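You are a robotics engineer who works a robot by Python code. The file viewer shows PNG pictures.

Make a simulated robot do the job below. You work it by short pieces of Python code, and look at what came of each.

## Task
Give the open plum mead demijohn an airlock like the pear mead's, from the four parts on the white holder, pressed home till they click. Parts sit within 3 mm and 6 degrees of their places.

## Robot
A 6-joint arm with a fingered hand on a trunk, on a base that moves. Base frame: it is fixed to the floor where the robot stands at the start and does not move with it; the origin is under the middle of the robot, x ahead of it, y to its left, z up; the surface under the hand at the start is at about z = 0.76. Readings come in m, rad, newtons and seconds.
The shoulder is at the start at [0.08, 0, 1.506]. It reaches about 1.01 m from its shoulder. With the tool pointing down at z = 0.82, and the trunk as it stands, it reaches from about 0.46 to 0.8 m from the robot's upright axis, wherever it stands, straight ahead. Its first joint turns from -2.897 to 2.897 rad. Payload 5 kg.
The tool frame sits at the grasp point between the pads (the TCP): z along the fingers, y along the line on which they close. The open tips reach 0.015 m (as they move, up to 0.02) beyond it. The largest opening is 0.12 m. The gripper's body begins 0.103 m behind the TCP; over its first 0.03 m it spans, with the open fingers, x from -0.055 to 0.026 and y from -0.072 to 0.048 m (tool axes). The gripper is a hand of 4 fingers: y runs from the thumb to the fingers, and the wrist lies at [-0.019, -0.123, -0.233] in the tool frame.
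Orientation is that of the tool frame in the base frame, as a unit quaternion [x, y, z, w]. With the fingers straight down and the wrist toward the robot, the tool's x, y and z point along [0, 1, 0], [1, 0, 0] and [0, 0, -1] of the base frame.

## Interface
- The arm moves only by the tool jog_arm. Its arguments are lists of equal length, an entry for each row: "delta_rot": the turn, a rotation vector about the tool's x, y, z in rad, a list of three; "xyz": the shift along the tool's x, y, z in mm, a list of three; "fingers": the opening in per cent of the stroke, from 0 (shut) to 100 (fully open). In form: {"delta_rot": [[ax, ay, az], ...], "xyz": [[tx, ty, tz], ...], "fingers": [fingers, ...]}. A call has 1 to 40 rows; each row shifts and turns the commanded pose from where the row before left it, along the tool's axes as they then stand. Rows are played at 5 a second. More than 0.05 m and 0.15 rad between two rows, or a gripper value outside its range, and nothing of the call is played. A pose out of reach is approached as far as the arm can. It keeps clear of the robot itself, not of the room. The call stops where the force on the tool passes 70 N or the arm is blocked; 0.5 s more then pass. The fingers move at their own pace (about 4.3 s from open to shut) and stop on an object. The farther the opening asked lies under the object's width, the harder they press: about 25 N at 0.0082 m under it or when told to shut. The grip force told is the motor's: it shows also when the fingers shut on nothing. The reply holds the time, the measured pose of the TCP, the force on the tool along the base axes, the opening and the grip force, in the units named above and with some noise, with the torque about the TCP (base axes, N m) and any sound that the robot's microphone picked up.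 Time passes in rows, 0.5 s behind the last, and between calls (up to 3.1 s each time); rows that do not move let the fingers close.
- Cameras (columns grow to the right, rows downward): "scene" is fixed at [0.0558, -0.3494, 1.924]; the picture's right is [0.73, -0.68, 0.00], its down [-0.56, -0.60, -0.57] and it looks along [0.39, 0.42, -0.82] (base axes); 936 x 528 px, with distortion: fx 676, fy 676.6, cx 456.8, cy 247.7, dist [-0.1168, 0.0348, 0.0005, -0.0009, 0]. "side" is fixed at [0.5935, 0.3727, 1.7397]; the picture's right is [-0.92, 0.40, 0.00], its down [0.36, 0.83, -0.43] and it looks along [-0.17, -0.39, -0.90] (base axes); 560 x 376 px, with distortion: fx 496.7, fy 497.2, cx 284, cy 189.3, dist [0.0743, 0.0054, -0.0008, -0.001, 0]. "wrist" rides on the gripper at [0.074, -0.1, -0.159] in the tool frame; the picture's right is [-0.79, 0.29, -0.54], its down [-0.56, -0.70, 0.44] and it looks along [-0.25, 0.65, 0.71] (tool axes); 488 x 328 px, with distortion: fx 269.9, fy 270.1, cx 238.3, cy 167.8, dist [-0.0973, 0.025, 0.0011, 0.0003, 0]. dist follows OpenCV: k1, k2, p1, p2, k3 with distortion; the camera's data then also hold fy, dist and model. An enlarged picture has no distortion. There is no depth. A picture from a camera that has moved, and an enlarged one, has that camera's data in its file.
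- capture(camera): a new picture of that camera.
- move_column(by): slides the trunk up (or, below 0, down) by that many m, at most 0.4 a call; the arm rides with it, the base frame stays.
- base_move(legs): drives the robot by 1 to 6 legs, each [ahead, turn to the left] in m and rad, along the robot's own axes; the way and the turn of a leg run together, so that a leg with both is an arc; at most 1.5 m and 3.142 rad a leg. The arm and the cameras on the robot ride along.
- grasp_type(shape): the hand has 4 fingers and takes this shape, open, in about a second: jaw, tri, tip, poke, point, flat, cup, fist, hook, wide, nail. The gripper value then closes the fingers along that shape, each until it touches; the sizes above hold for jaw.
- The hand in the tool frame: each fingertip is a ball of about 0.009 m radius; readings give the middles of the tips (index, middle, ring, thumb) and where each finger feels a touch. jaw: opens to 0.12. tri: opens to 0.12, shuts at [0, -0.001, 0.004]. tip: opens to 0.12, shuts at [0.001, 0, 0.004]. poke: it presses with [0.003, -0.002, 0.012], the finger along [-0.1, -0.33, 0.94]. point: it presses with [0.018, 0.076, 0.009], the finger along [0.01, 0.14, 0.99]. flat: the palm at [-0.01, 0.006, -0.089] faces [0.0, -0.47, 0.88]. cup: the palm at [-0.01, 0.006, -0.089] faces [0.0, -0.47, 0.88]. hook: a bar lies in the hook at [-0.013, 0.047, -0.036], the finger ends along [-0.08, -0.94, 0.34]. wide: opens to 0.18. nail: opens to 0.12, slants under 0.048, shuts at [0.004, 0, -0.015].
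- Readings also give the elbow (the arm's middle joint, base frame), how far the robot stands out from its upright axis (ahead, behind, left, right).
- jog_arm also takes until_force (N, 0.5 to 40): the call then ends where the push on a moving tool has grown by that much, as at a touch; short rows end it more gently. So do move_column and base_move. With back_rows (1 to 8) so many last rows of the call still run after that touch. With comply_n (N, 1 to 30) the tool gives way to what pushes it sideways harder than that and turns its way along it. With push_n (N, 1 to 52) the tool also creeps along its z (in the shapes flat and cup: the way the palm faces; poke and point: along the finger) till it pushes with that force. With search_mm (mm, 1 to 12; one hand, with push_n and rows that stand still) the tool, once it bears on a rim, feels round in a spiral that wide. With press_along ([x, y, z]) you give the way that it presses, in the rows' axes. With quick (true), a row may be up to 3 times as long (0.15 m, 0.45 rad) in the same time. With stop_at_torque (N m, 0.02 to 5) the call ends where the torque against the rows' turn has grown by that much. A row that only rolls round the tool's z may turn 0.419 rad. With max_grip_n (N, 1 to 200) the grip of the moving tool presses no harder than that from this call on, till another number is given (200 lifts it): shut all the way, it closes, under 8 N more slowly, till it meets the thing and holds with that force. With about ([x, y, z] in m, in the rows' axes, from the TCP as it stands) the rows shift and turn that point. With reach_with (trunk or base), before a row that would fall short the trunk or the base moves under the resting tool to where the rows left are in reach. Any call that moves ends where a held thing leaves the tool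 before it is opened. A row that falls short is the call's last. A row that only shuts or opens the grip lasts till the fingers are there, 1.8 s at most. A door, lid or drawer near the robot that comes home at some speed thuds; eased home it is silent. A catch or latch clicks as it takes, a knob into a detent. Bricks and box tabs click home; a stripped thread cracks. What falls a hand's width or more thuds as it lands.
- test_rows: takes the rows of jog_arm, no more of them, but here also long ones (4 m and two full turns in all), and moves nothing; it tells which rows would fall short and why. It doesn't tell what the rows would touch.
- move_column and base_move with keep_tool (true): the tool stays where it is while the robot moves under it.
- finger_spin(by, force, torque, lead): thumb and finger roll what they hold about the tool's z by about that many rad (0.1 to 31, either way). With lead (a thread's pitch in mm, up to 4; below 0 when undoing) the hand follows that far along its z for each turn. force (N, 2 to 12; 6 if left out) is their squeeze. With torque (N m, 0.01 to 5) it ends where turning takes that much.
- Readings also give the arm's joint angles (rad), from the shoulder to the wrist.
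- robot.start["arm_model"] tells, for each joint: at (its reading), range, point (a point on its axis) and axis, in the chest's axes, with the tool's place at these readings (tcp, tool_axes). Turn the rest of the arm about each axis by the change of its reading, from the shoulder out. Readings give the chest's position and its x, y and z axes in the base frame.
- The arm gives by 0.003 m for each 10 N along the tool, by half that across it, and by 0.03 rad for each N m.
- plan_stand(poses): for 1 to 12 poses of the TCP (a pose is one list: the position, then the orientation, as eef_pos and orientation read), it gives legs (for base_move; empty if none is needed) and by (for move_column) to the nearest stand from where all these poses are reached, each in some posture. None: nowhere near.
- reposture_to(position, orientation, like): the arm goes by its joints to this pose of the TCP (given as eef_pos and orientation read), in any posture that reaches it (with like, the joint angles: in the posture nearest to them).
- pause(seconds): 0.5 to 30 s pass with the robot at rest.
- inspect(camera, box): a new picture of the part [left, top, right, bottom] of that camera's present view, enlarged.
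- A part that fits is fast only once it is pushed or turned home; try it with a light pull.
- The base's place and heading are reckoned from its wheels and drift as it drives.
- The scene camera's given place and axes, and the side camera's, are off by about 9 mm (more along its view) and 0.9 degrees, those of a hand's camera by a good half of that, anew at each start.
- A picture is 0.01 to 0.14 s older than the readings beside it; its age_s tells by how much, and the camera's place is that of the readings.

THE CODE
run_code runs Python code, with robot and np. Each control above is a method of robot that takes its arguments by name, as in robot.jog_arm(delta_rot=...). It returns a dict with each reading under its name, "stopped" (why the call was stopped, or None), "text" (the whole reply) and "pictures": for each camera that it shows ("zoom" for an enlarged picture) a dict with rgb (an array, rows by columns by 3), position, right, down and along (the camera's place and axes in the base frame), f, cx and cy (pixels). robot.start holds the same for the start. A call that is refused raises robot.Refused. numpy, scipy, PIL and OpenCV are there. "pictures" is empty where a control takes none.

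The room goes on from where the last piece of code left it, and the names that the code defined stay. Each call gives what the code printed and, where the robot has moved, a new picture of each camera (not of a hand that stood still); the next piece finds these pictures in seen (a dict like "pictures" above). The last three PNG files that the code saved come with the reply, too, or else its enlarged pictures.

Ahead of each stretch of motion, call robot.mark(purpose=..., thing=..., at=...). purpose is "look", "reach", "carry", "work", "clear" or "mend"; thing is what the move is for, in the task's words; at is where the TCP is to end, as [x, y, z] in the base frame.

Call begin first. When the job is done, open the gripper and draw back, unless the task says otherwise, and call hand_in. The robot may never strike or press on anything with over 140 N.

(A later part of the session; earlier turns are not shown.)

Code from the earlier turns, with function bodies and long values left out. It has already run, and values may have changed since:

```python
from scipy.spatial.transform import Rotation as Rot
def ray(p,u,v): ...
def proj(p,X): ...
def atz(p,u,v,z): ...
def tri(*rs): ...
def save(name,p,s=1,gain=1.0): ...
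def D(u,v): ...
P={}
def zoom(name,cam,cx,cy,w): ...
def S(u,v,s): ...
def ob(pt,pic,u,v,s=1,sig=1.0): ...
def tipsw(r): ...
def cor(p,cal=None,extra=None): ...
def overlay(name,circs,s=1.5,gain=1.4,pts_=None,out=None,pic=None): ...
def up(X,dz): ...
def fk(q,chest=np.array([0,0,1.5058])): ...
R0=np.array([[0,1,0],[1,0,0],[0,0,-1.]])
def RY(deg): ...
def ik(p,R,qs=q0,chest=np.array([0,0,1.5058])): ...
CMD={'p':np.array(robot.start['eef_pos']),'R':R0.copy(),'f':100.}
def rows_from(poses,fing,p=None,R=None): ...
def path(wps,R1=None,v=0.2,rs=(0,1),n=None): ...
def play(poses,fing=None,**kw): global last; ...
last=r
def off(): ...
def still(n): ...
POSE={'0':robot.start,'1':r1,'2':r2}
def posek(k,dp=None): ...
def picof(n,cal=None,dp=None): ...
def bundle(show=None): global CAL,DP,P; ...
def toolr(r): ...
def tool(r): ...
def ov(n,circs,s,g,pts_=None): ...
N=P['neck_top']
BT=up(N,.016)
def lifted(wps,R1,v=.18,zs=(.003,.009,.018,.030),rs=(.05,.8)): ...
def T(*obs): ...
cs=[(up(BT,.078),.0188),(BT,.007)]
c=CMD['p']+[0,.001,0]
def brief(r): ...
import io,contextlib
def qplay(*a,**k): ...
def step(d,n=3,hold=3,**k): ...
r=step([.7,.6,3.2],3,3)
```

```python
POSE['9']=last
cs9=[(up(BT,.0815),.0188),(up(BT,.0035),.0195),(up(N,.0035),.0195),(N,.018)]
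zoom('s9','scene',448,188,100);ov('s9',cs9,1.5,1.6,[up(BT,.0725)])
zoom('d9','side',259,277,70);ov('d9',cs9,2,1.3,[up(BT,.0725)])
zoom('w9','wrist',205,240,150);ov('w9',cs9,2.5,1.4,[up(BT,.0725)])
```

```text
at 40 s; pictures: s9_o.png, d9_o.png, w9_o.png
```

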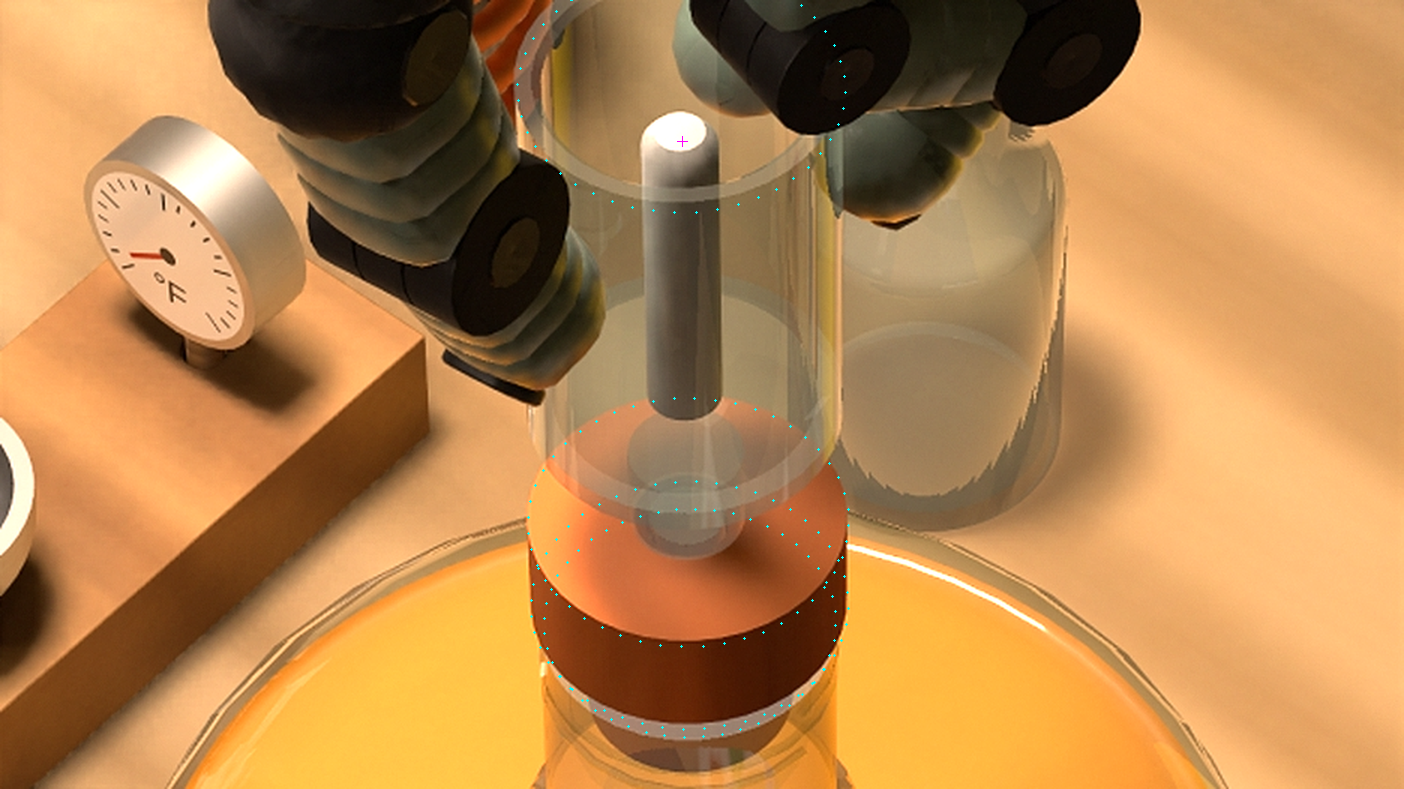

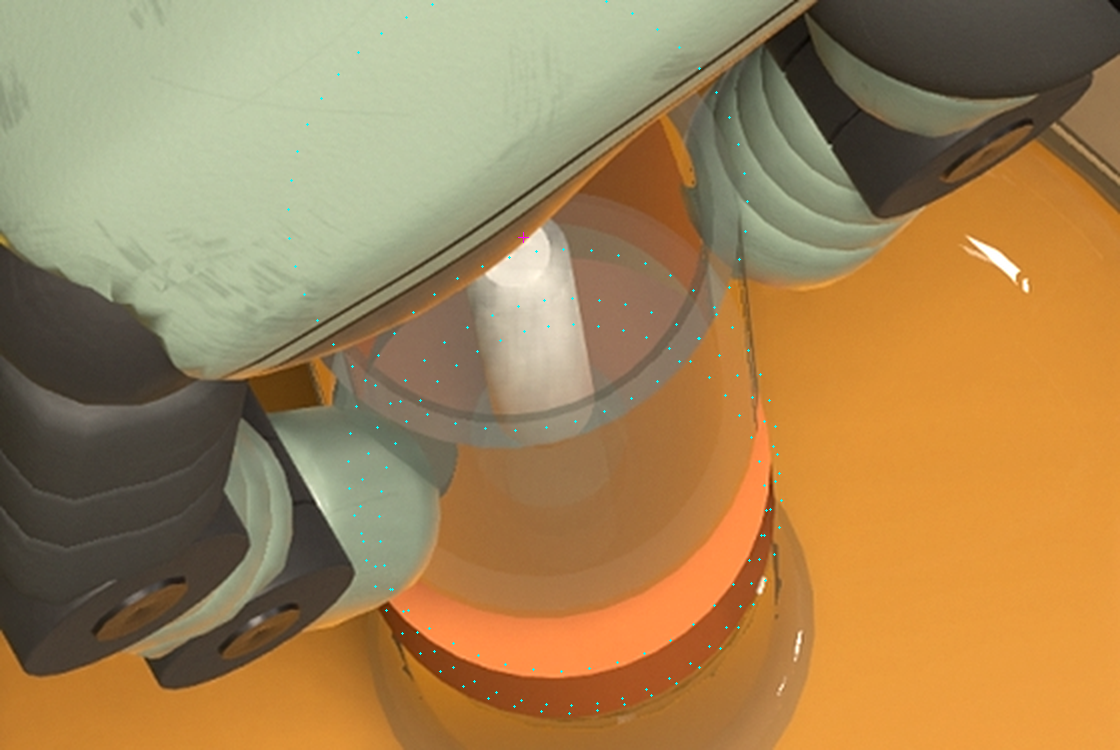

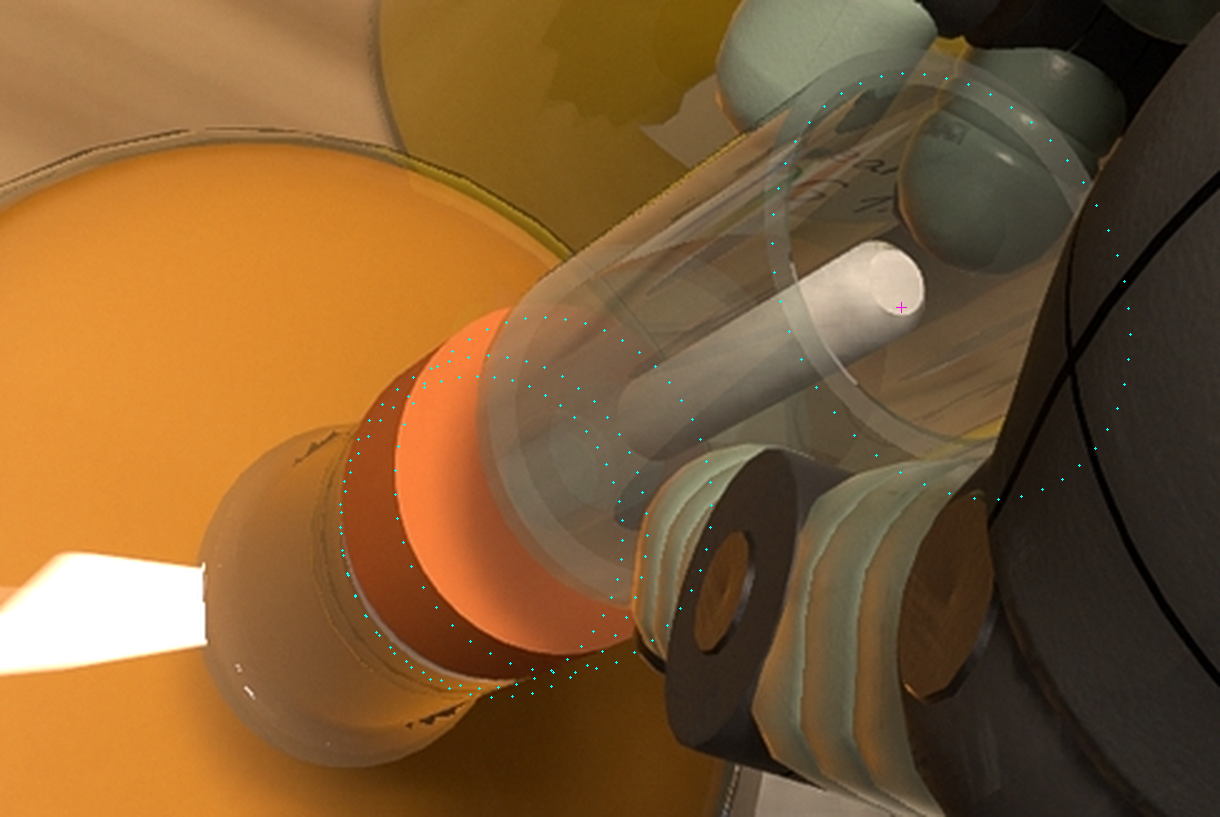

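```python
pin,e=T(('s9',681,131,1.5),('d9',517,252,2));print((pin-BT)*1e3,e)
CMD['p']=tool(last)[0]
robot.mark(purpose='mend',thing='press the orange bung, with the body in it, home again',at=(CMD['p']+[-.0009,-.0009,-.0045]).round(4).tolist())
r=step([-.9,-.9,-3.5],3,0)
r=qplay(still(9),push_n=18)
POSE['10']=last
zoom('s10','scene',448,182,130);ov('s10',cs+[(BT,.0195)],1.5,1.6,[up(BT,.069)])
```

```text
[ 0.92187423  1.06837262 72.68777598] [np.float64(7.401911490569687e-05), np.float64(7.401911490566698e-05)]
40.6 pos [0.5513 0.1868 1.0987] F [1.0, 0.3, 3.6] mean None T [-0.03, 0.0, 0.02] w 0.0302 heard None stop None
42.6 pos [0.5515 0.1851 1.0965] F [-0.2, 0.3, 16.5] mean [-0.16, -1.17, 14.8] T [-0.03, 0.02, -0.02] w 0.0313 heard snap stop None
at 43 s; pictures: scene, wrist, side, s10_o.png
```

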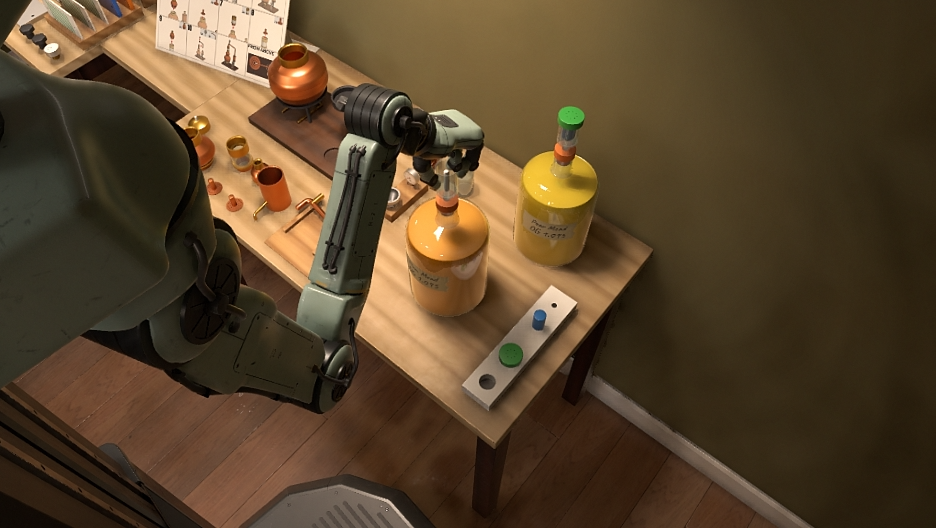

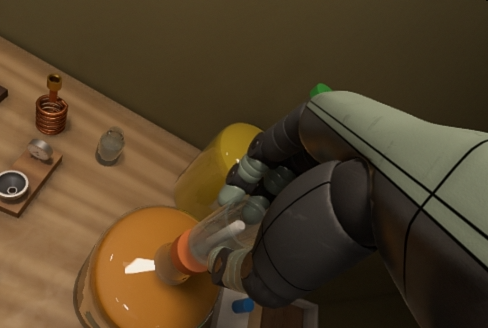

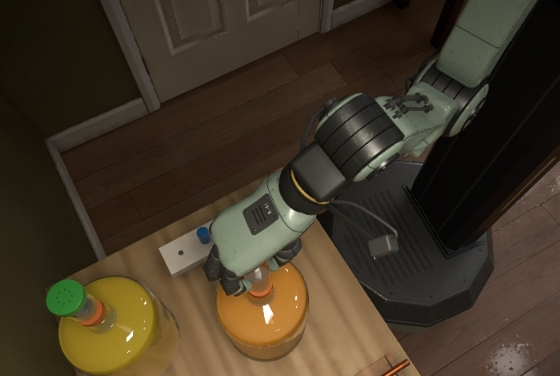

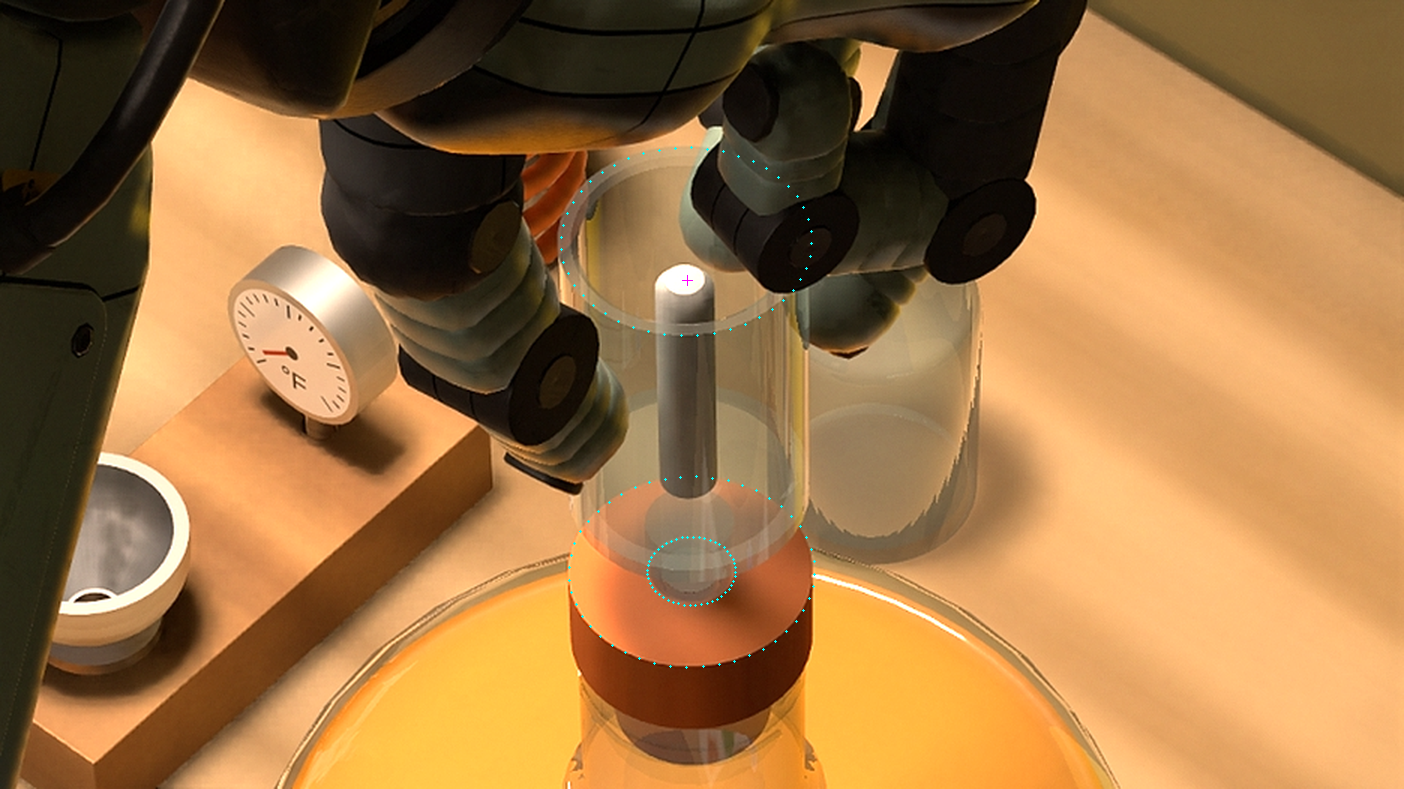

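```python
robot.mark(purpose='work',thing='light pull on the clear airlock body',at=up(CMD['p'],.001).round(4).tolist())
r=step([0,-.2,8.5],4,3)
```

```text
44.1 pos [0.5512 0.1861 1.098 ] F [0.7, 0.7, 3.8] mean [1.07, 0.35, 3.87] T [-0.02, 0.05, 0.0] w 0.031 heard None stop None
at 44 s; pictures: scene, wrist, side
```

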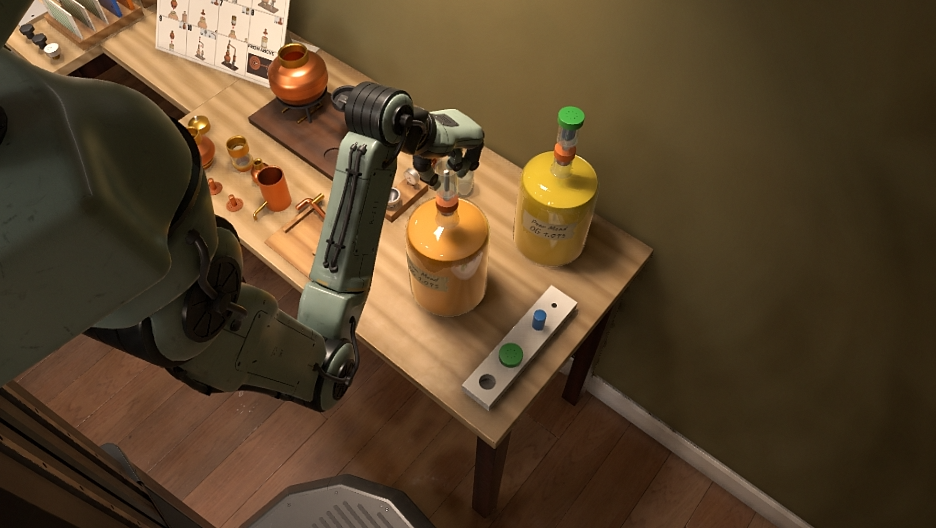

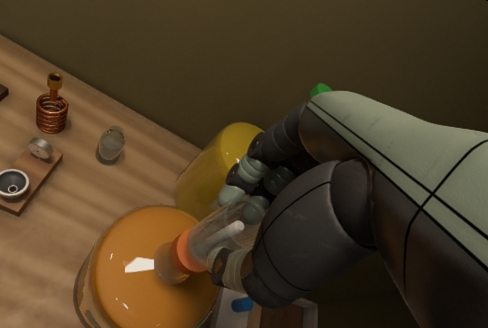

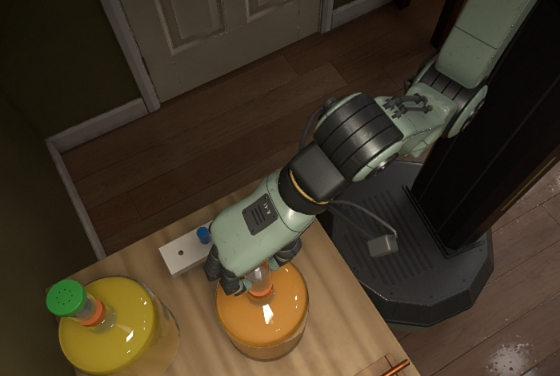

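```python
for i in range(3):
    F=np.array(last['mean force'])
    if F[2]<-1.3 or last.get('heard'): break
    dz=min(1.8,(F[2]+2.0)/1.95)
    r=step([(F[0]+.47*dz)/3.5,(F[1]+.34*dz)/3.5,dz],2,3)
zoom('s10','scene',448,182,130);ov('s10',cs+[(BT,.0195)],1,1.6,[up(BT,.069)])
```

```text
45.2 pos [0.5513 0.1861 1.098 ] F [-0.1, 0.3, 0.3] mean [0.18, 0.22, 0.52] T [0.01, -0.03, 0.03] w 0.031 heard None stop None
46.3 pos [0.5516 0.1863 1.0986] F [0.2, -1.0, -1.5] mean [-0.23, 0.36, -1.7] T [0.0, 0.0, 0.0] w 0.0309 heard None stop None
at 46 s; pictures: scene, wrist, side, s10_o.png
```

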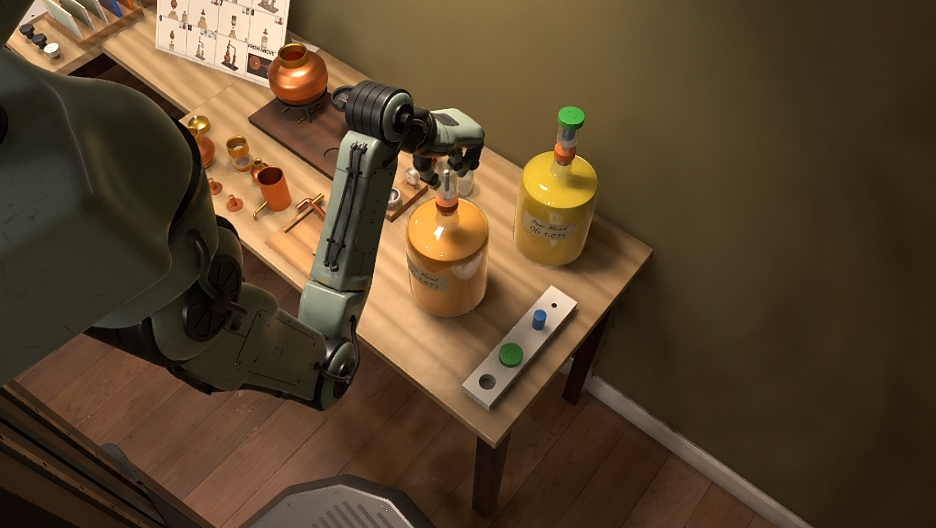

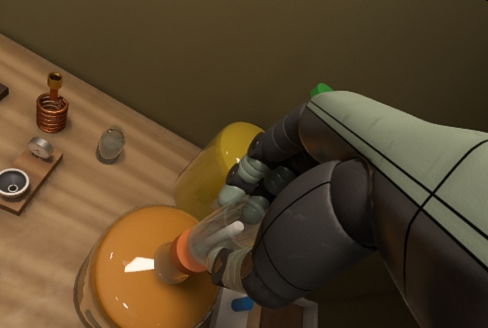

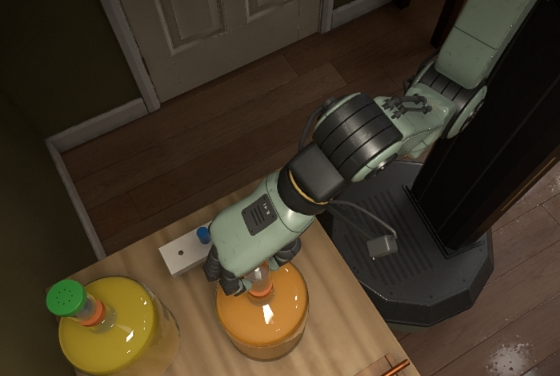

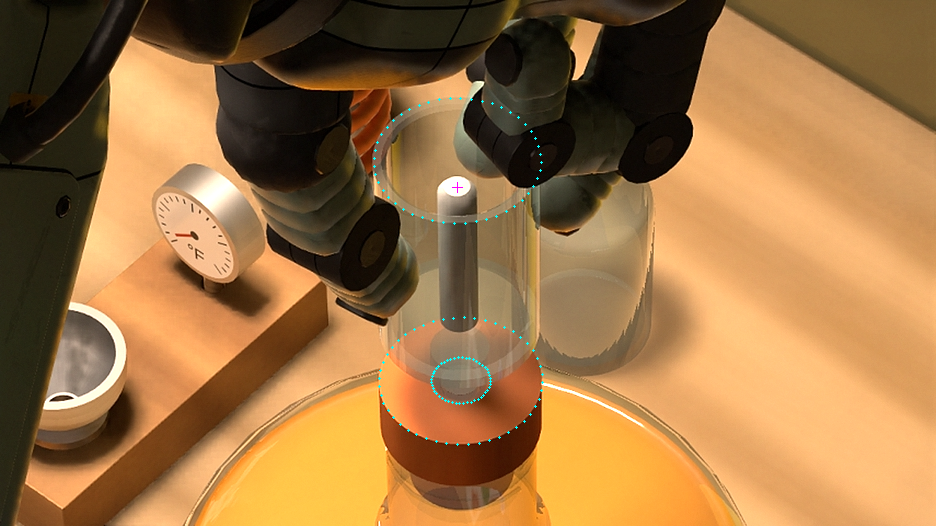

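```python
robot.mark(purpose='clear',thing='clear airlock body',at=up(tool(last)[0],.05).round(4).tolist())
r=step([-.15,0,-.9],1,2,max_grip_n=9); print(r['finger_force'],r.get('touch'))
if not r.get('heard'):
    r=qplay(still(2),max_grip_n=3); print(r['finger_force'],r.get('touch'))
if not r.get('heard'):
    r=qplay(still(1),45); print(r['finger_force'],r.get('touch'),r['fingertips'])
```

```text
47.4 pos [0.5514 0.1861 1.0983] F [0.5, -0.7, 2.4] mean [-0.37, -0.41, 2.1] T [-0.03, 0.0, -0.01] w 0.0312 heard None stop None
8.8 [[0.0084, 0.017, 0.0043], [-0.0076, 0.0178, 0.0038], None, [-0.0009, -0.0173, 0.003]]
48.3 pos [0.5519 0.1862 1.0985] F [-0.2, 0.0, 3.5] mean [-0.14, -0.23, 2.6] T [0.0, -0.05, 0.0] w 0.0319 heard None stop None
3.5 [[0.0079, 0.0164, 0.0052], [-0.0083, 0.0175, 0.0037], None, [-0.0002, -0.0179, 0.0032]]
49.6 pos [0.5518 0.1859 1.0967] F [0.5, 0.2, -0.4] mean [0.13, -0.02, 0.9] T [0.03, -0.03, 0.05] w 0.0537 heard None stop None
0.0 None [[0.0119, 0.0366, 0.0042], [-0.0126, 0.0364, 0.0038], [-0.0327, -0.0081, -0.0667], [0.0002, -0.037, 0.0031]]
at 50 s; pictures: scene, wrist, side
```

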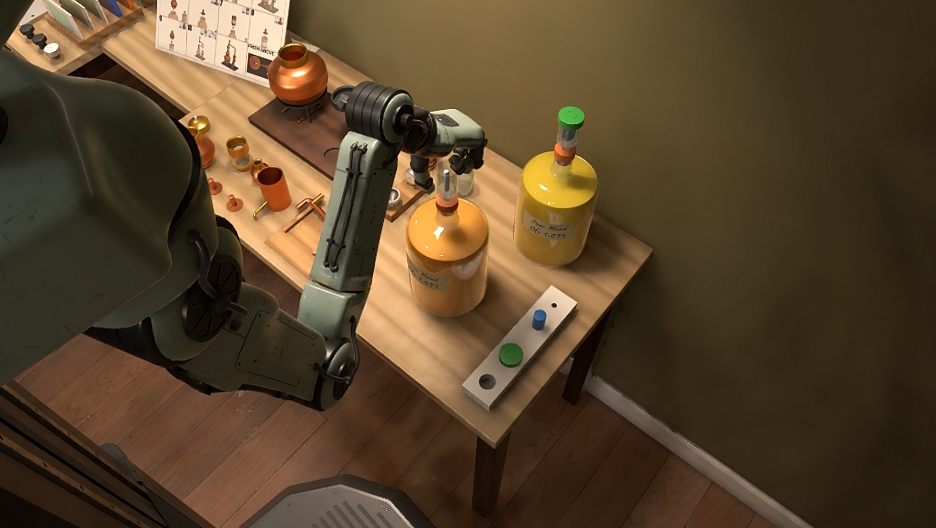

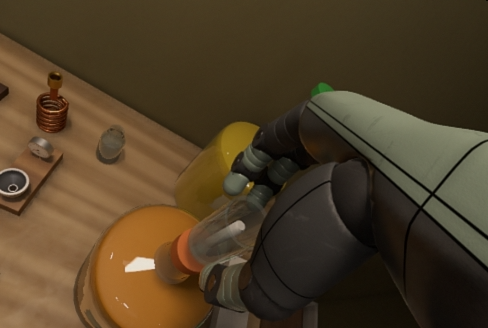

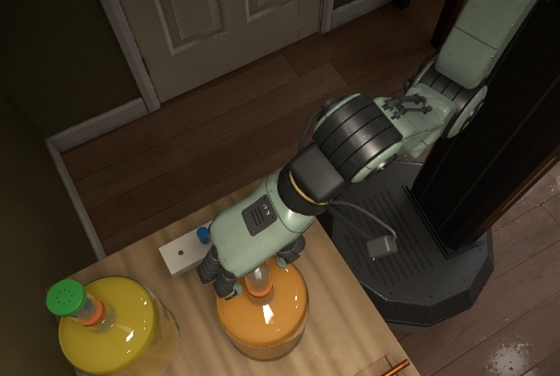

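```python
CMD['p']=tool(last)[0]; c=CMD['p'].copy()
Cu=P['cup_top']; tgt=up(Cu,-.0015)-R0@[0,.0015,0]
robot.mark(purpose='reach',thing='blue cup on the white holder',at=tgt.round(4).tolist())
Rl=Rot.from_rotvec(np.radians([.18,.05,0])).as_matrix()@R0
pp=path([up(c,.045),c+[.012,-.035,.058],[.592,.03,1.08],up(tgt,.10),tgt],Rl,v=.18,rs=(.2,.8))
pp=pp[:-1]+[(up(tgt,.002),Rl),(tgt,Rl)]
fg=[45]*4+[33]*(len(pp)-4)
print(np.array([a for a,_ in pp]).round(3))
t=robot.test_rows(**rows_from(pp,fg))['text'];print(t)
if t.startswith('every'): r=play(pp,fg,max_grip_n=9)
POSE['11']=last; a,R=tool(last); print(R.T@(Cu-a))
zoom('w11','wrist',228,225,150);ov('w11',[(Cu,.0117)],2,2,[Cu]+list(tipsw(last)))
zoom('d11','side',259,277,70);ov('d11',cs,2,1.3,[up(BT,.069)])
zoom('s11','scene',448,182,130);ov('s11',cs,1.5,1.3,[up(BT,.069)])
```

```text
[[ 0.552  0.186  1.103]
 [ 0.552  0.186  1.12 ]
 [ 0.554  0.18   1.147]
 [ 0.565  0.148  1.155]
 [ 0.573  0.114  1.146]
 [ 0.58   0.083  1.13 ]
 [ 0.586  0.055  1.109]
 [ 0.592  0.032  1.083]
 [ 0.596  0.016  1.051]
 [ 0.599  0.005  1.018]
 [ 0.602 -0.004  0.983]
 [ 0.603 -0.009  0.948]
 [ 0.604 -0.011  0.912]
 [ 0.604 -0.011  0.877]
 [ 0.604 -0.011  0.847]
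 [ 0.604 -0.011  0.829]
 [ 0.604 -0.011  0.825]
 [ 0.604 -0.011  0.823]]
every row is in reach
fingertips at the last pose, as now bent (base frame): [[0.64, 0.002, 0.821], [0.64, -0.022, 0.821], [0.596, -0.043, 0.892], [0.567, -0.011, 0.822]]
time_s: 53.5
eef_pos: [0.6038, -0.0107, 0.8248]
orientation: [0.706, 0.709, 0.002, 0.001]
ft_force: [-0.4, 0.7, -0.5]
ft_torque: [-0.01, -0.02, 0.0]
width: 0.0398
finger_force: 0.1
shape: tri
fingertips: [[0.0101, 0.0286, 0.0041], [-0.0114, 0.0293, 0.0035], [-0.033, -0.0086, -0.0654], [-0.0001, -0.0301, 0.0031]]
joint angles: [0.079, 0.054, 0.0, 1.501, 0.066, -0.911, -0.106]
elbow: [0.1408, -0.0041, 1.1027]
joints allow a turn about the tool's z of: [2.269, -1.92]
trunk travel left (down, up): [-0.785, 0.055]
robot x, y, heading: [-0.0031, -0.0007, -0.001]
stands out: [0.677, 0.296, 0.338, 0.338]
chest position: [0.0001, 0.0001, 1.5063]
chest axes: [[1.0, 0.0, -0.0002], [0.0, 1.0, 0.0], [0.0002, 0.0, 1.0]]
stopped: None | meas-cmd mm [-1.4 -0.5  1.7] rot deg [-0.07 -0.2   0.25]
[0.00047393 0.00285781 0.00017661]
at 54 s; pictures: scene, wrist, side, w11_o.png, d11_o.png, s11_o.png
```

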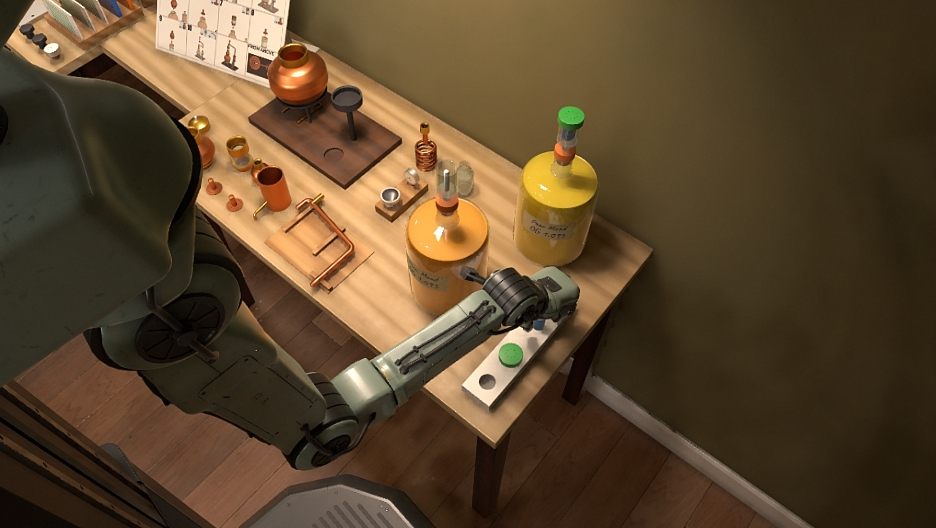

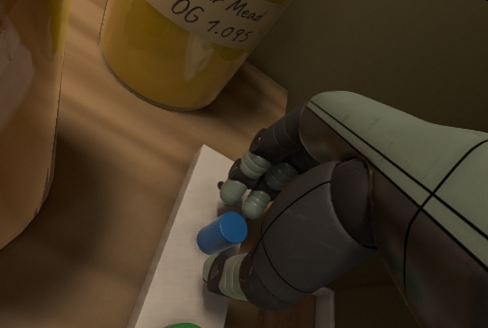

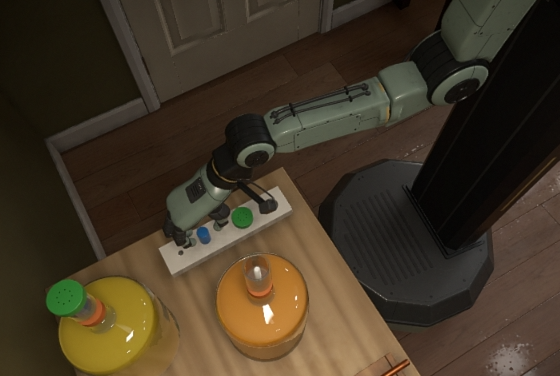

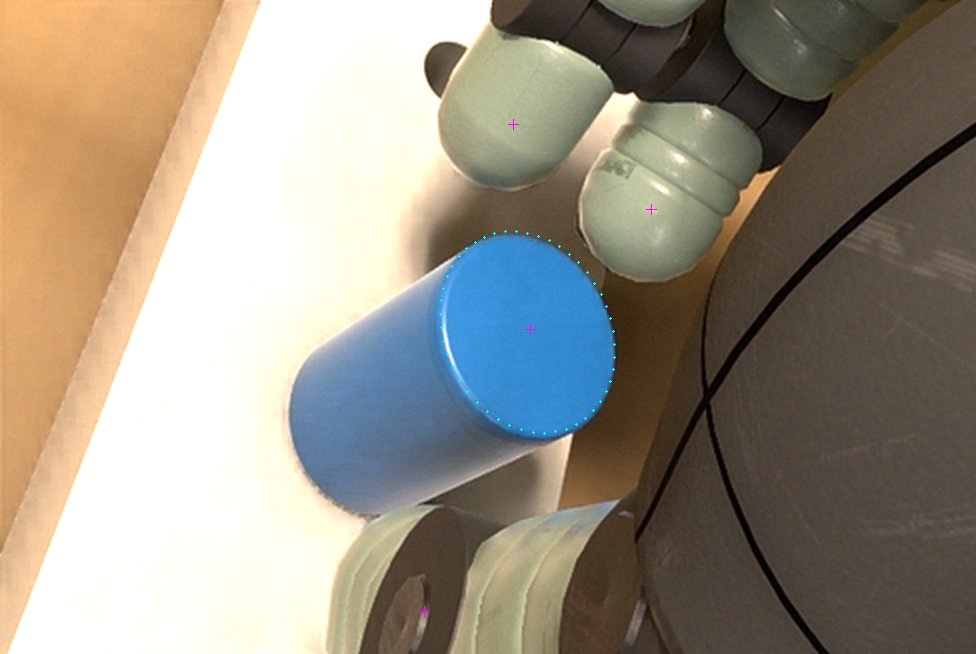

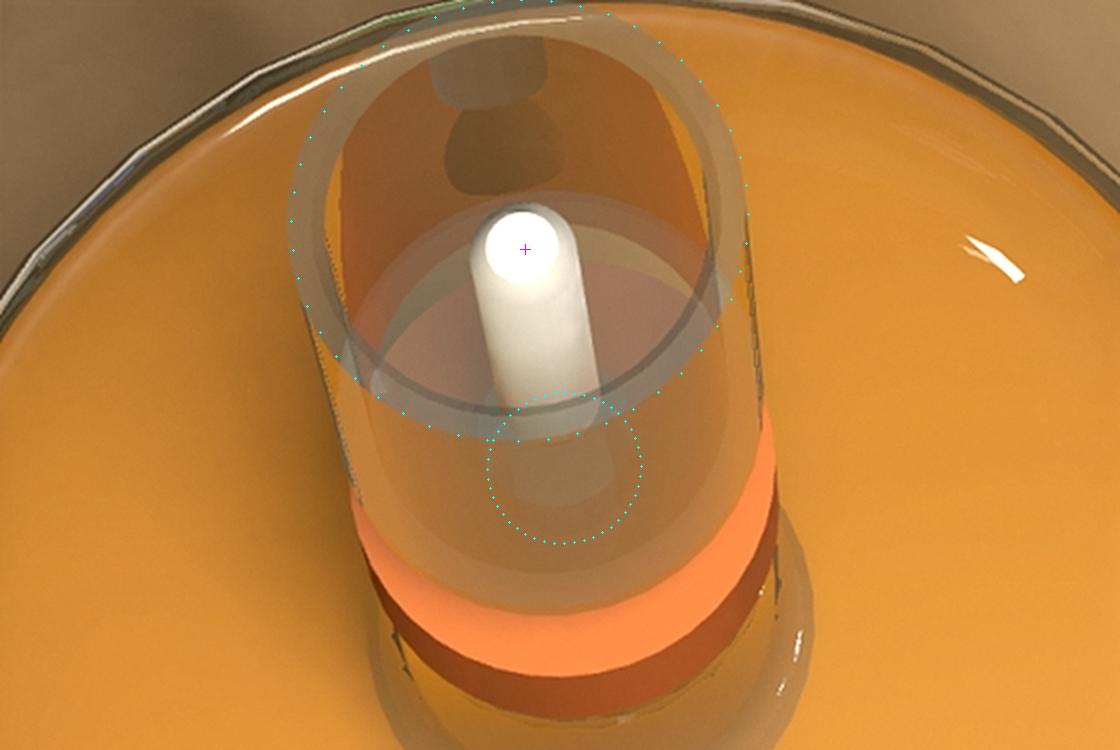

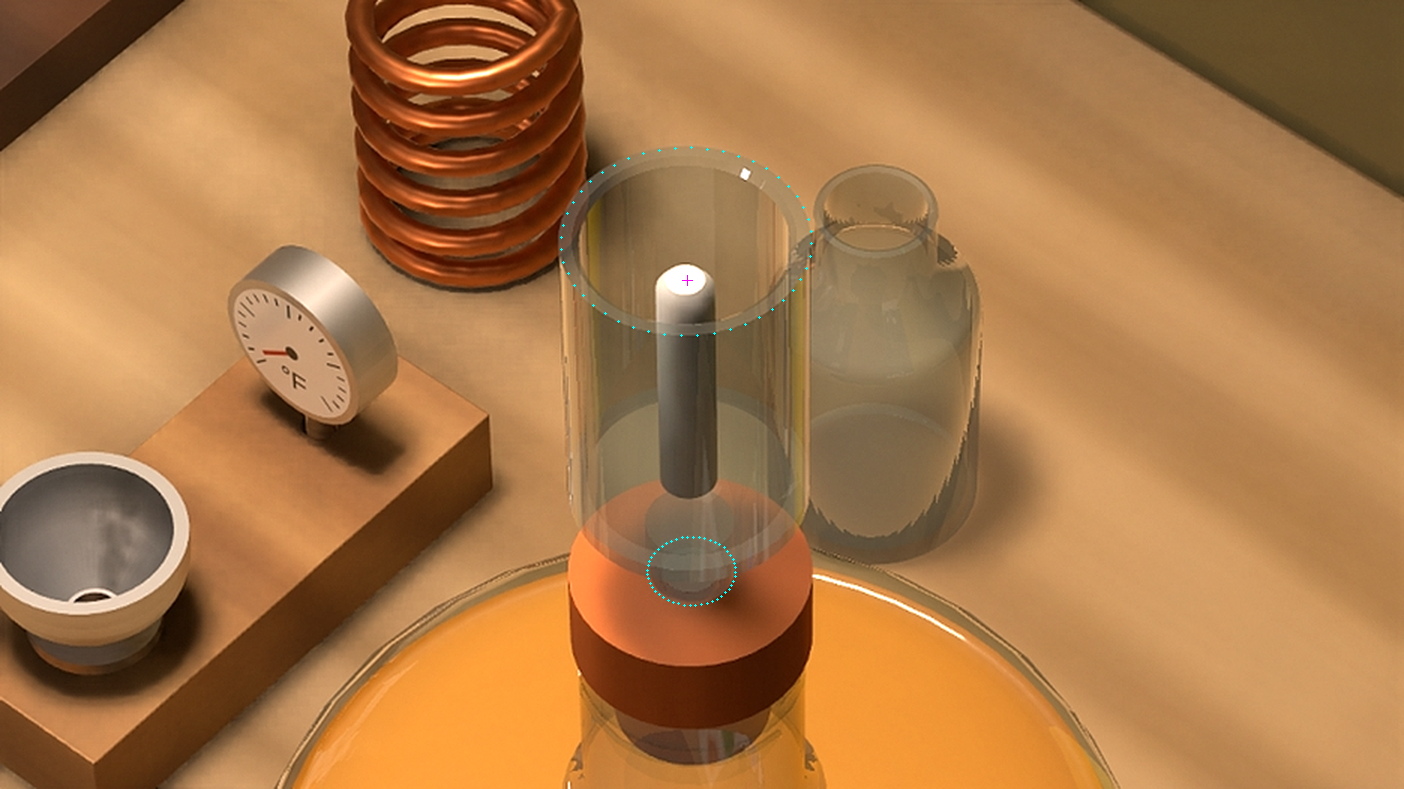

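```python
c=CMD['p']+[.0013,.0007,-.0013]
r=play([(c,CMD['R'])]*3,[28,3,3],max_grip_n=8)
POSE['12']=last; a,R=tool(last); print(R.T@(Cu-a))
cc=[(Cu,.0117),(up(Cu,-.04),.0117)]
zoom('w12','wrist',228,225,150);ov('w12',cc,2,2,[Cu]+list(tipsw(last)))
zoom('d12','side',204,234,60);ov('d12',cc,2,1.6,[Cu])
```

```text
time_s: 55.8
eef_pos: [0.6033, -0.0105, 0.8254]
orientation: [0.706, 0.708, 0.002, 0.001]
ft_force: [-0.5, 0.5, -0.5]
mean force: [-0.1, -0.42, 0.18]
ft_torque: [0.02, -0.02, 0.03]
width: 0.0176
finger_force: 8.2
shape: tri
fingertips: [[0.0115, 0.0164, 0.0038], [-0.0111, 0.0172, 0.005], [-0.0332, -0.0081, -0.0728], [0.0005, -0.0176, 0.0026]]
touch: [[0.0057, 0.0108, 0.0043], [-0.0077, 0.0129, 0.0041], -, [-0.0002, -0.0105, 0.0035]]
joint angles: [0.077, 0.061, 0.0, 1.492, 0.065, -0.906, -0.103]
elbow: [0.1429, -0.0054, 1.1012]
joints allow a turn about the tool's z of: [2.269, -1.92]
trunk travel left (down, up): [-0.785, 0.055]
robot x, y, heading: [-0.0031, -0.0007, -0.001]
stands out: [0.67, 0.296, 0.338, 0.338]
chest position: [-0.0, 0.0001, 1.5063]
chest axes: [[1.0, 0.0, -0.0001], [0.0, 1.0, 0.0], [0.0001, 0.0, 1.0]]
stopped: None | meas-cmd mm [-0.2 -0.7  3.3] rot deg [-0.05 -0.28  0.19]
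[-4.05758417e-05  3.91873364e-04  4.57940959e-04]
at 56 s; pictures: scene, wrist, side, w12_o.png, d12_o.png
```

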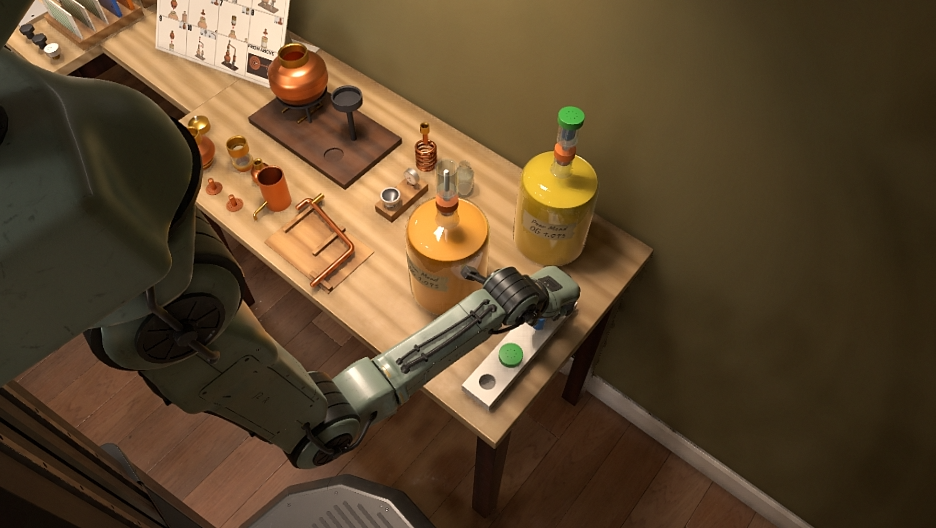

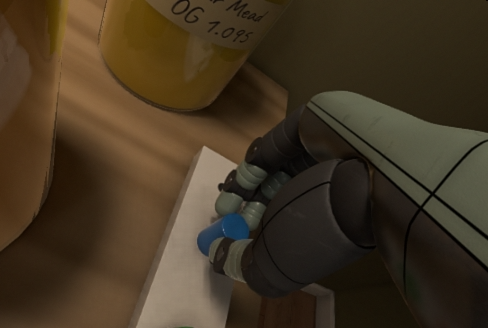

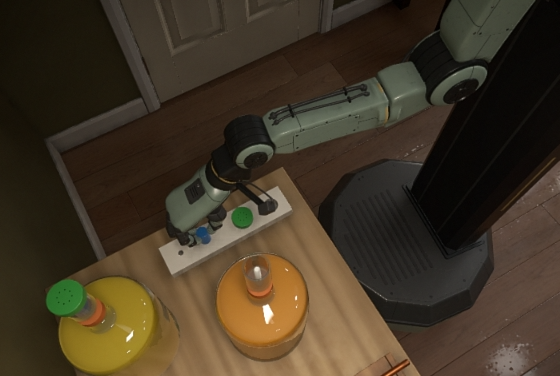

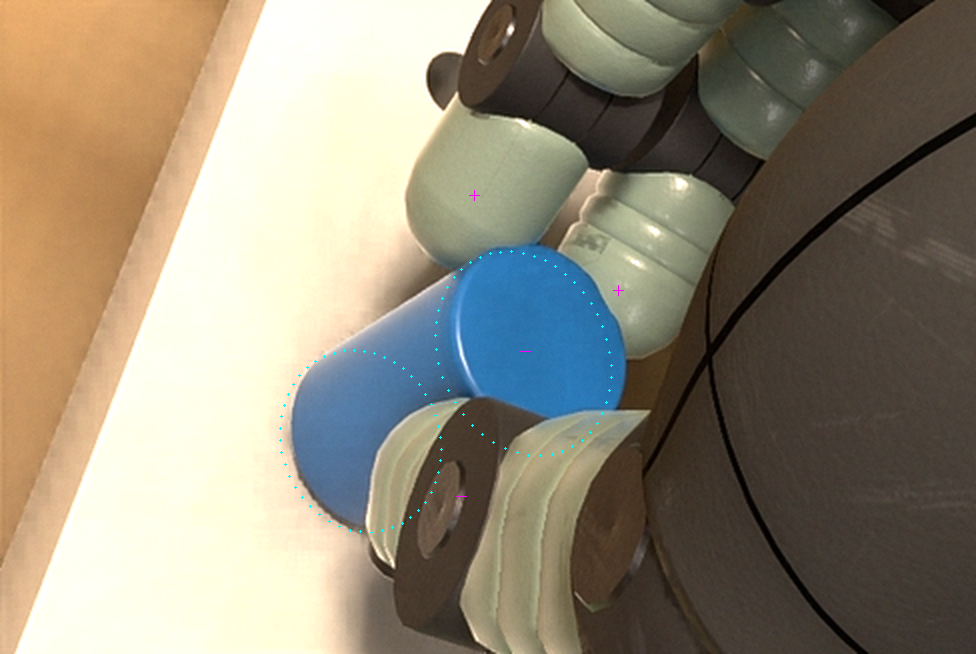

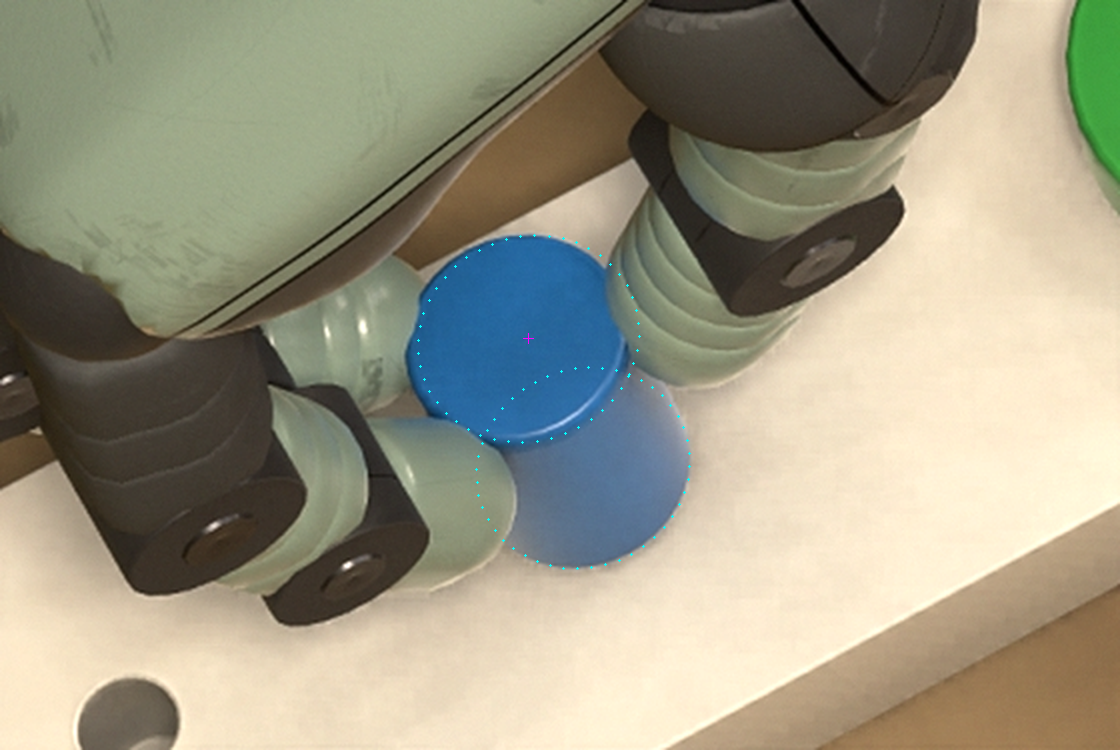

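```python
RIM=up(BT,.078)
Rc=Rot.from_rotvec(np.radians([0,-.6,0])).as_matrix()@Rl
CMD['p']=up(tool(last)[0],-.002)
tgt=up(RIM,.047)-[.0013,.0008,0]
robot.mark(purpose='carry',thing='blue cup over the tube in the airlock body',at=up(RIM,.017).round(4).tolist())
c=CMD['p'].copy()
pp=lifted([up(c,.09),[.598,.015,1.06],[.575,.105,1.168],tgt+[.003,-.012,.006],tgt],Rc)
print(np.array([a for a,_ in pp]).round(3))
t=robot.test_rows(**rows_from(pp,3))['text'];print(t)
if t.startswith('every'): r=play(pp,3)
POSE['13']=last; a,R=tool(last); print(a)
ax=np.r_[BT[:2],a[2]]
cc=[(ax,.0117),(up(ax,-.04),.0117),(RIM,.0188)]
zoom('s13','scene',448,155,130);ov('s13',cc,1.5,1.6,[ax])
zoom('d13','side',259,268,70);ov('d13',cc,2,1.5,[ax])
zoom('w13','wrist',215,235,130);ov('w13',cc,2.5,1.6,[ax])
```

```text
[[ 6.050e-01 -1.000e-02  8.260e-01]
 [ 6.050e-01 -1.000e-02  8.320e-01]
 [ 6.050e-01 -1.000e-02  8.410e-01]
 [ 6.050e-01 -1.000e-02  8.530e-01]
 [ 6.050e-01 -1.000e-02  8.760e-01]
 [ 6.050e-01 -1.000e-02  9.040e-01]
 [ 6.040e-01 -1.000e-02  9.380e-01]
 [ 6.030e-01 -6.000e-03  9.720e-01]
 [ 6.020e-01  1.000e-03  1.006e+00]
 [ 6.000e-01  9.000e-03  1.039e+00]
 [ 5.970e-01  1.900e-02  1.071e+00]
 [ 5.930e-01  3.300e-02  1.102e+00]
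 [ 5.890e-01  5.200e-02  1.130e+00]
 [ 5.830e-01  7.500e-02  1.155e+00]
 [ 5.750e-01  1.040e-01  1.168e+00]
 [ 5.650e-01  1.370e-01  1.168e+00]
 [ 5.570e-01  1.640e-01  1.167e+00]
 [ 5.520e-01  1.800e-01  1.164e+00]
 [ 5.510e-01  1.850e-01  1.161e+00]]
every row is in reach
fingertips at the last pose, as now bent (base frame): [[0.567, 0.197, 1.157], [0.568, 0.175, 1.156], [0.542, 0.153, 1.234], [0.533, 0.186, 1.158]]
time_s: 60.0
eef_pos: [0.5505, 0.1863, 1.1603]
orientation: [0.707, 0.707, 0.002, 0.004]
ft_force: [-0.5, 1.2, -0.3]
ft_torque: [-0.02, -0.01, -0.01]
width: 0.0166
finger_force: 7.9
shape: tri
fingertips: [[0.0124, 0.0156, 0.0044], [-0.0123, 0.017, 0.0037], [-0.0335, -0.0045, -0.0779], [0.0023, -0.0174, 0.0028]]
touch: [[0.0075, 0.0109, 0.0046], [-0.0082, 0.0118, 0.0035], -, [-0.0001, -0.01, 0.0028]]
joint angles: [-0.452, 0.316, 0.0, 2.236, -0.288, -1.932, 0.26]
elbow: [0.225, 0.0701, 1.132]
joints allow a turn about the tool's z of: [0.349, -1.047]
trunk travel left (down, up): [-0.785, 0.055]
robot x, y, heading: [-0.0031, -0.0007, -0.001]
stands out: [0.616, 0.296, 0.338, 0.338]
chest position: [-0.0001, 0.0001, 1.5063]
chest axes: [[1.0, 0.0, 0.0], [0.0, 1.0, 0.0], [0.0, 0.0, 1.0]]
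stopped: None | meas-cmd mm [-0.4  2.4 -0.5] rot deg [-0.29  0.01  0.08]
[0.5508432  0.18705657 1.16059763]
at 60 s; pictures: scene, wrist, side, s13_o.png, d13_o.png, w13_o.png
```

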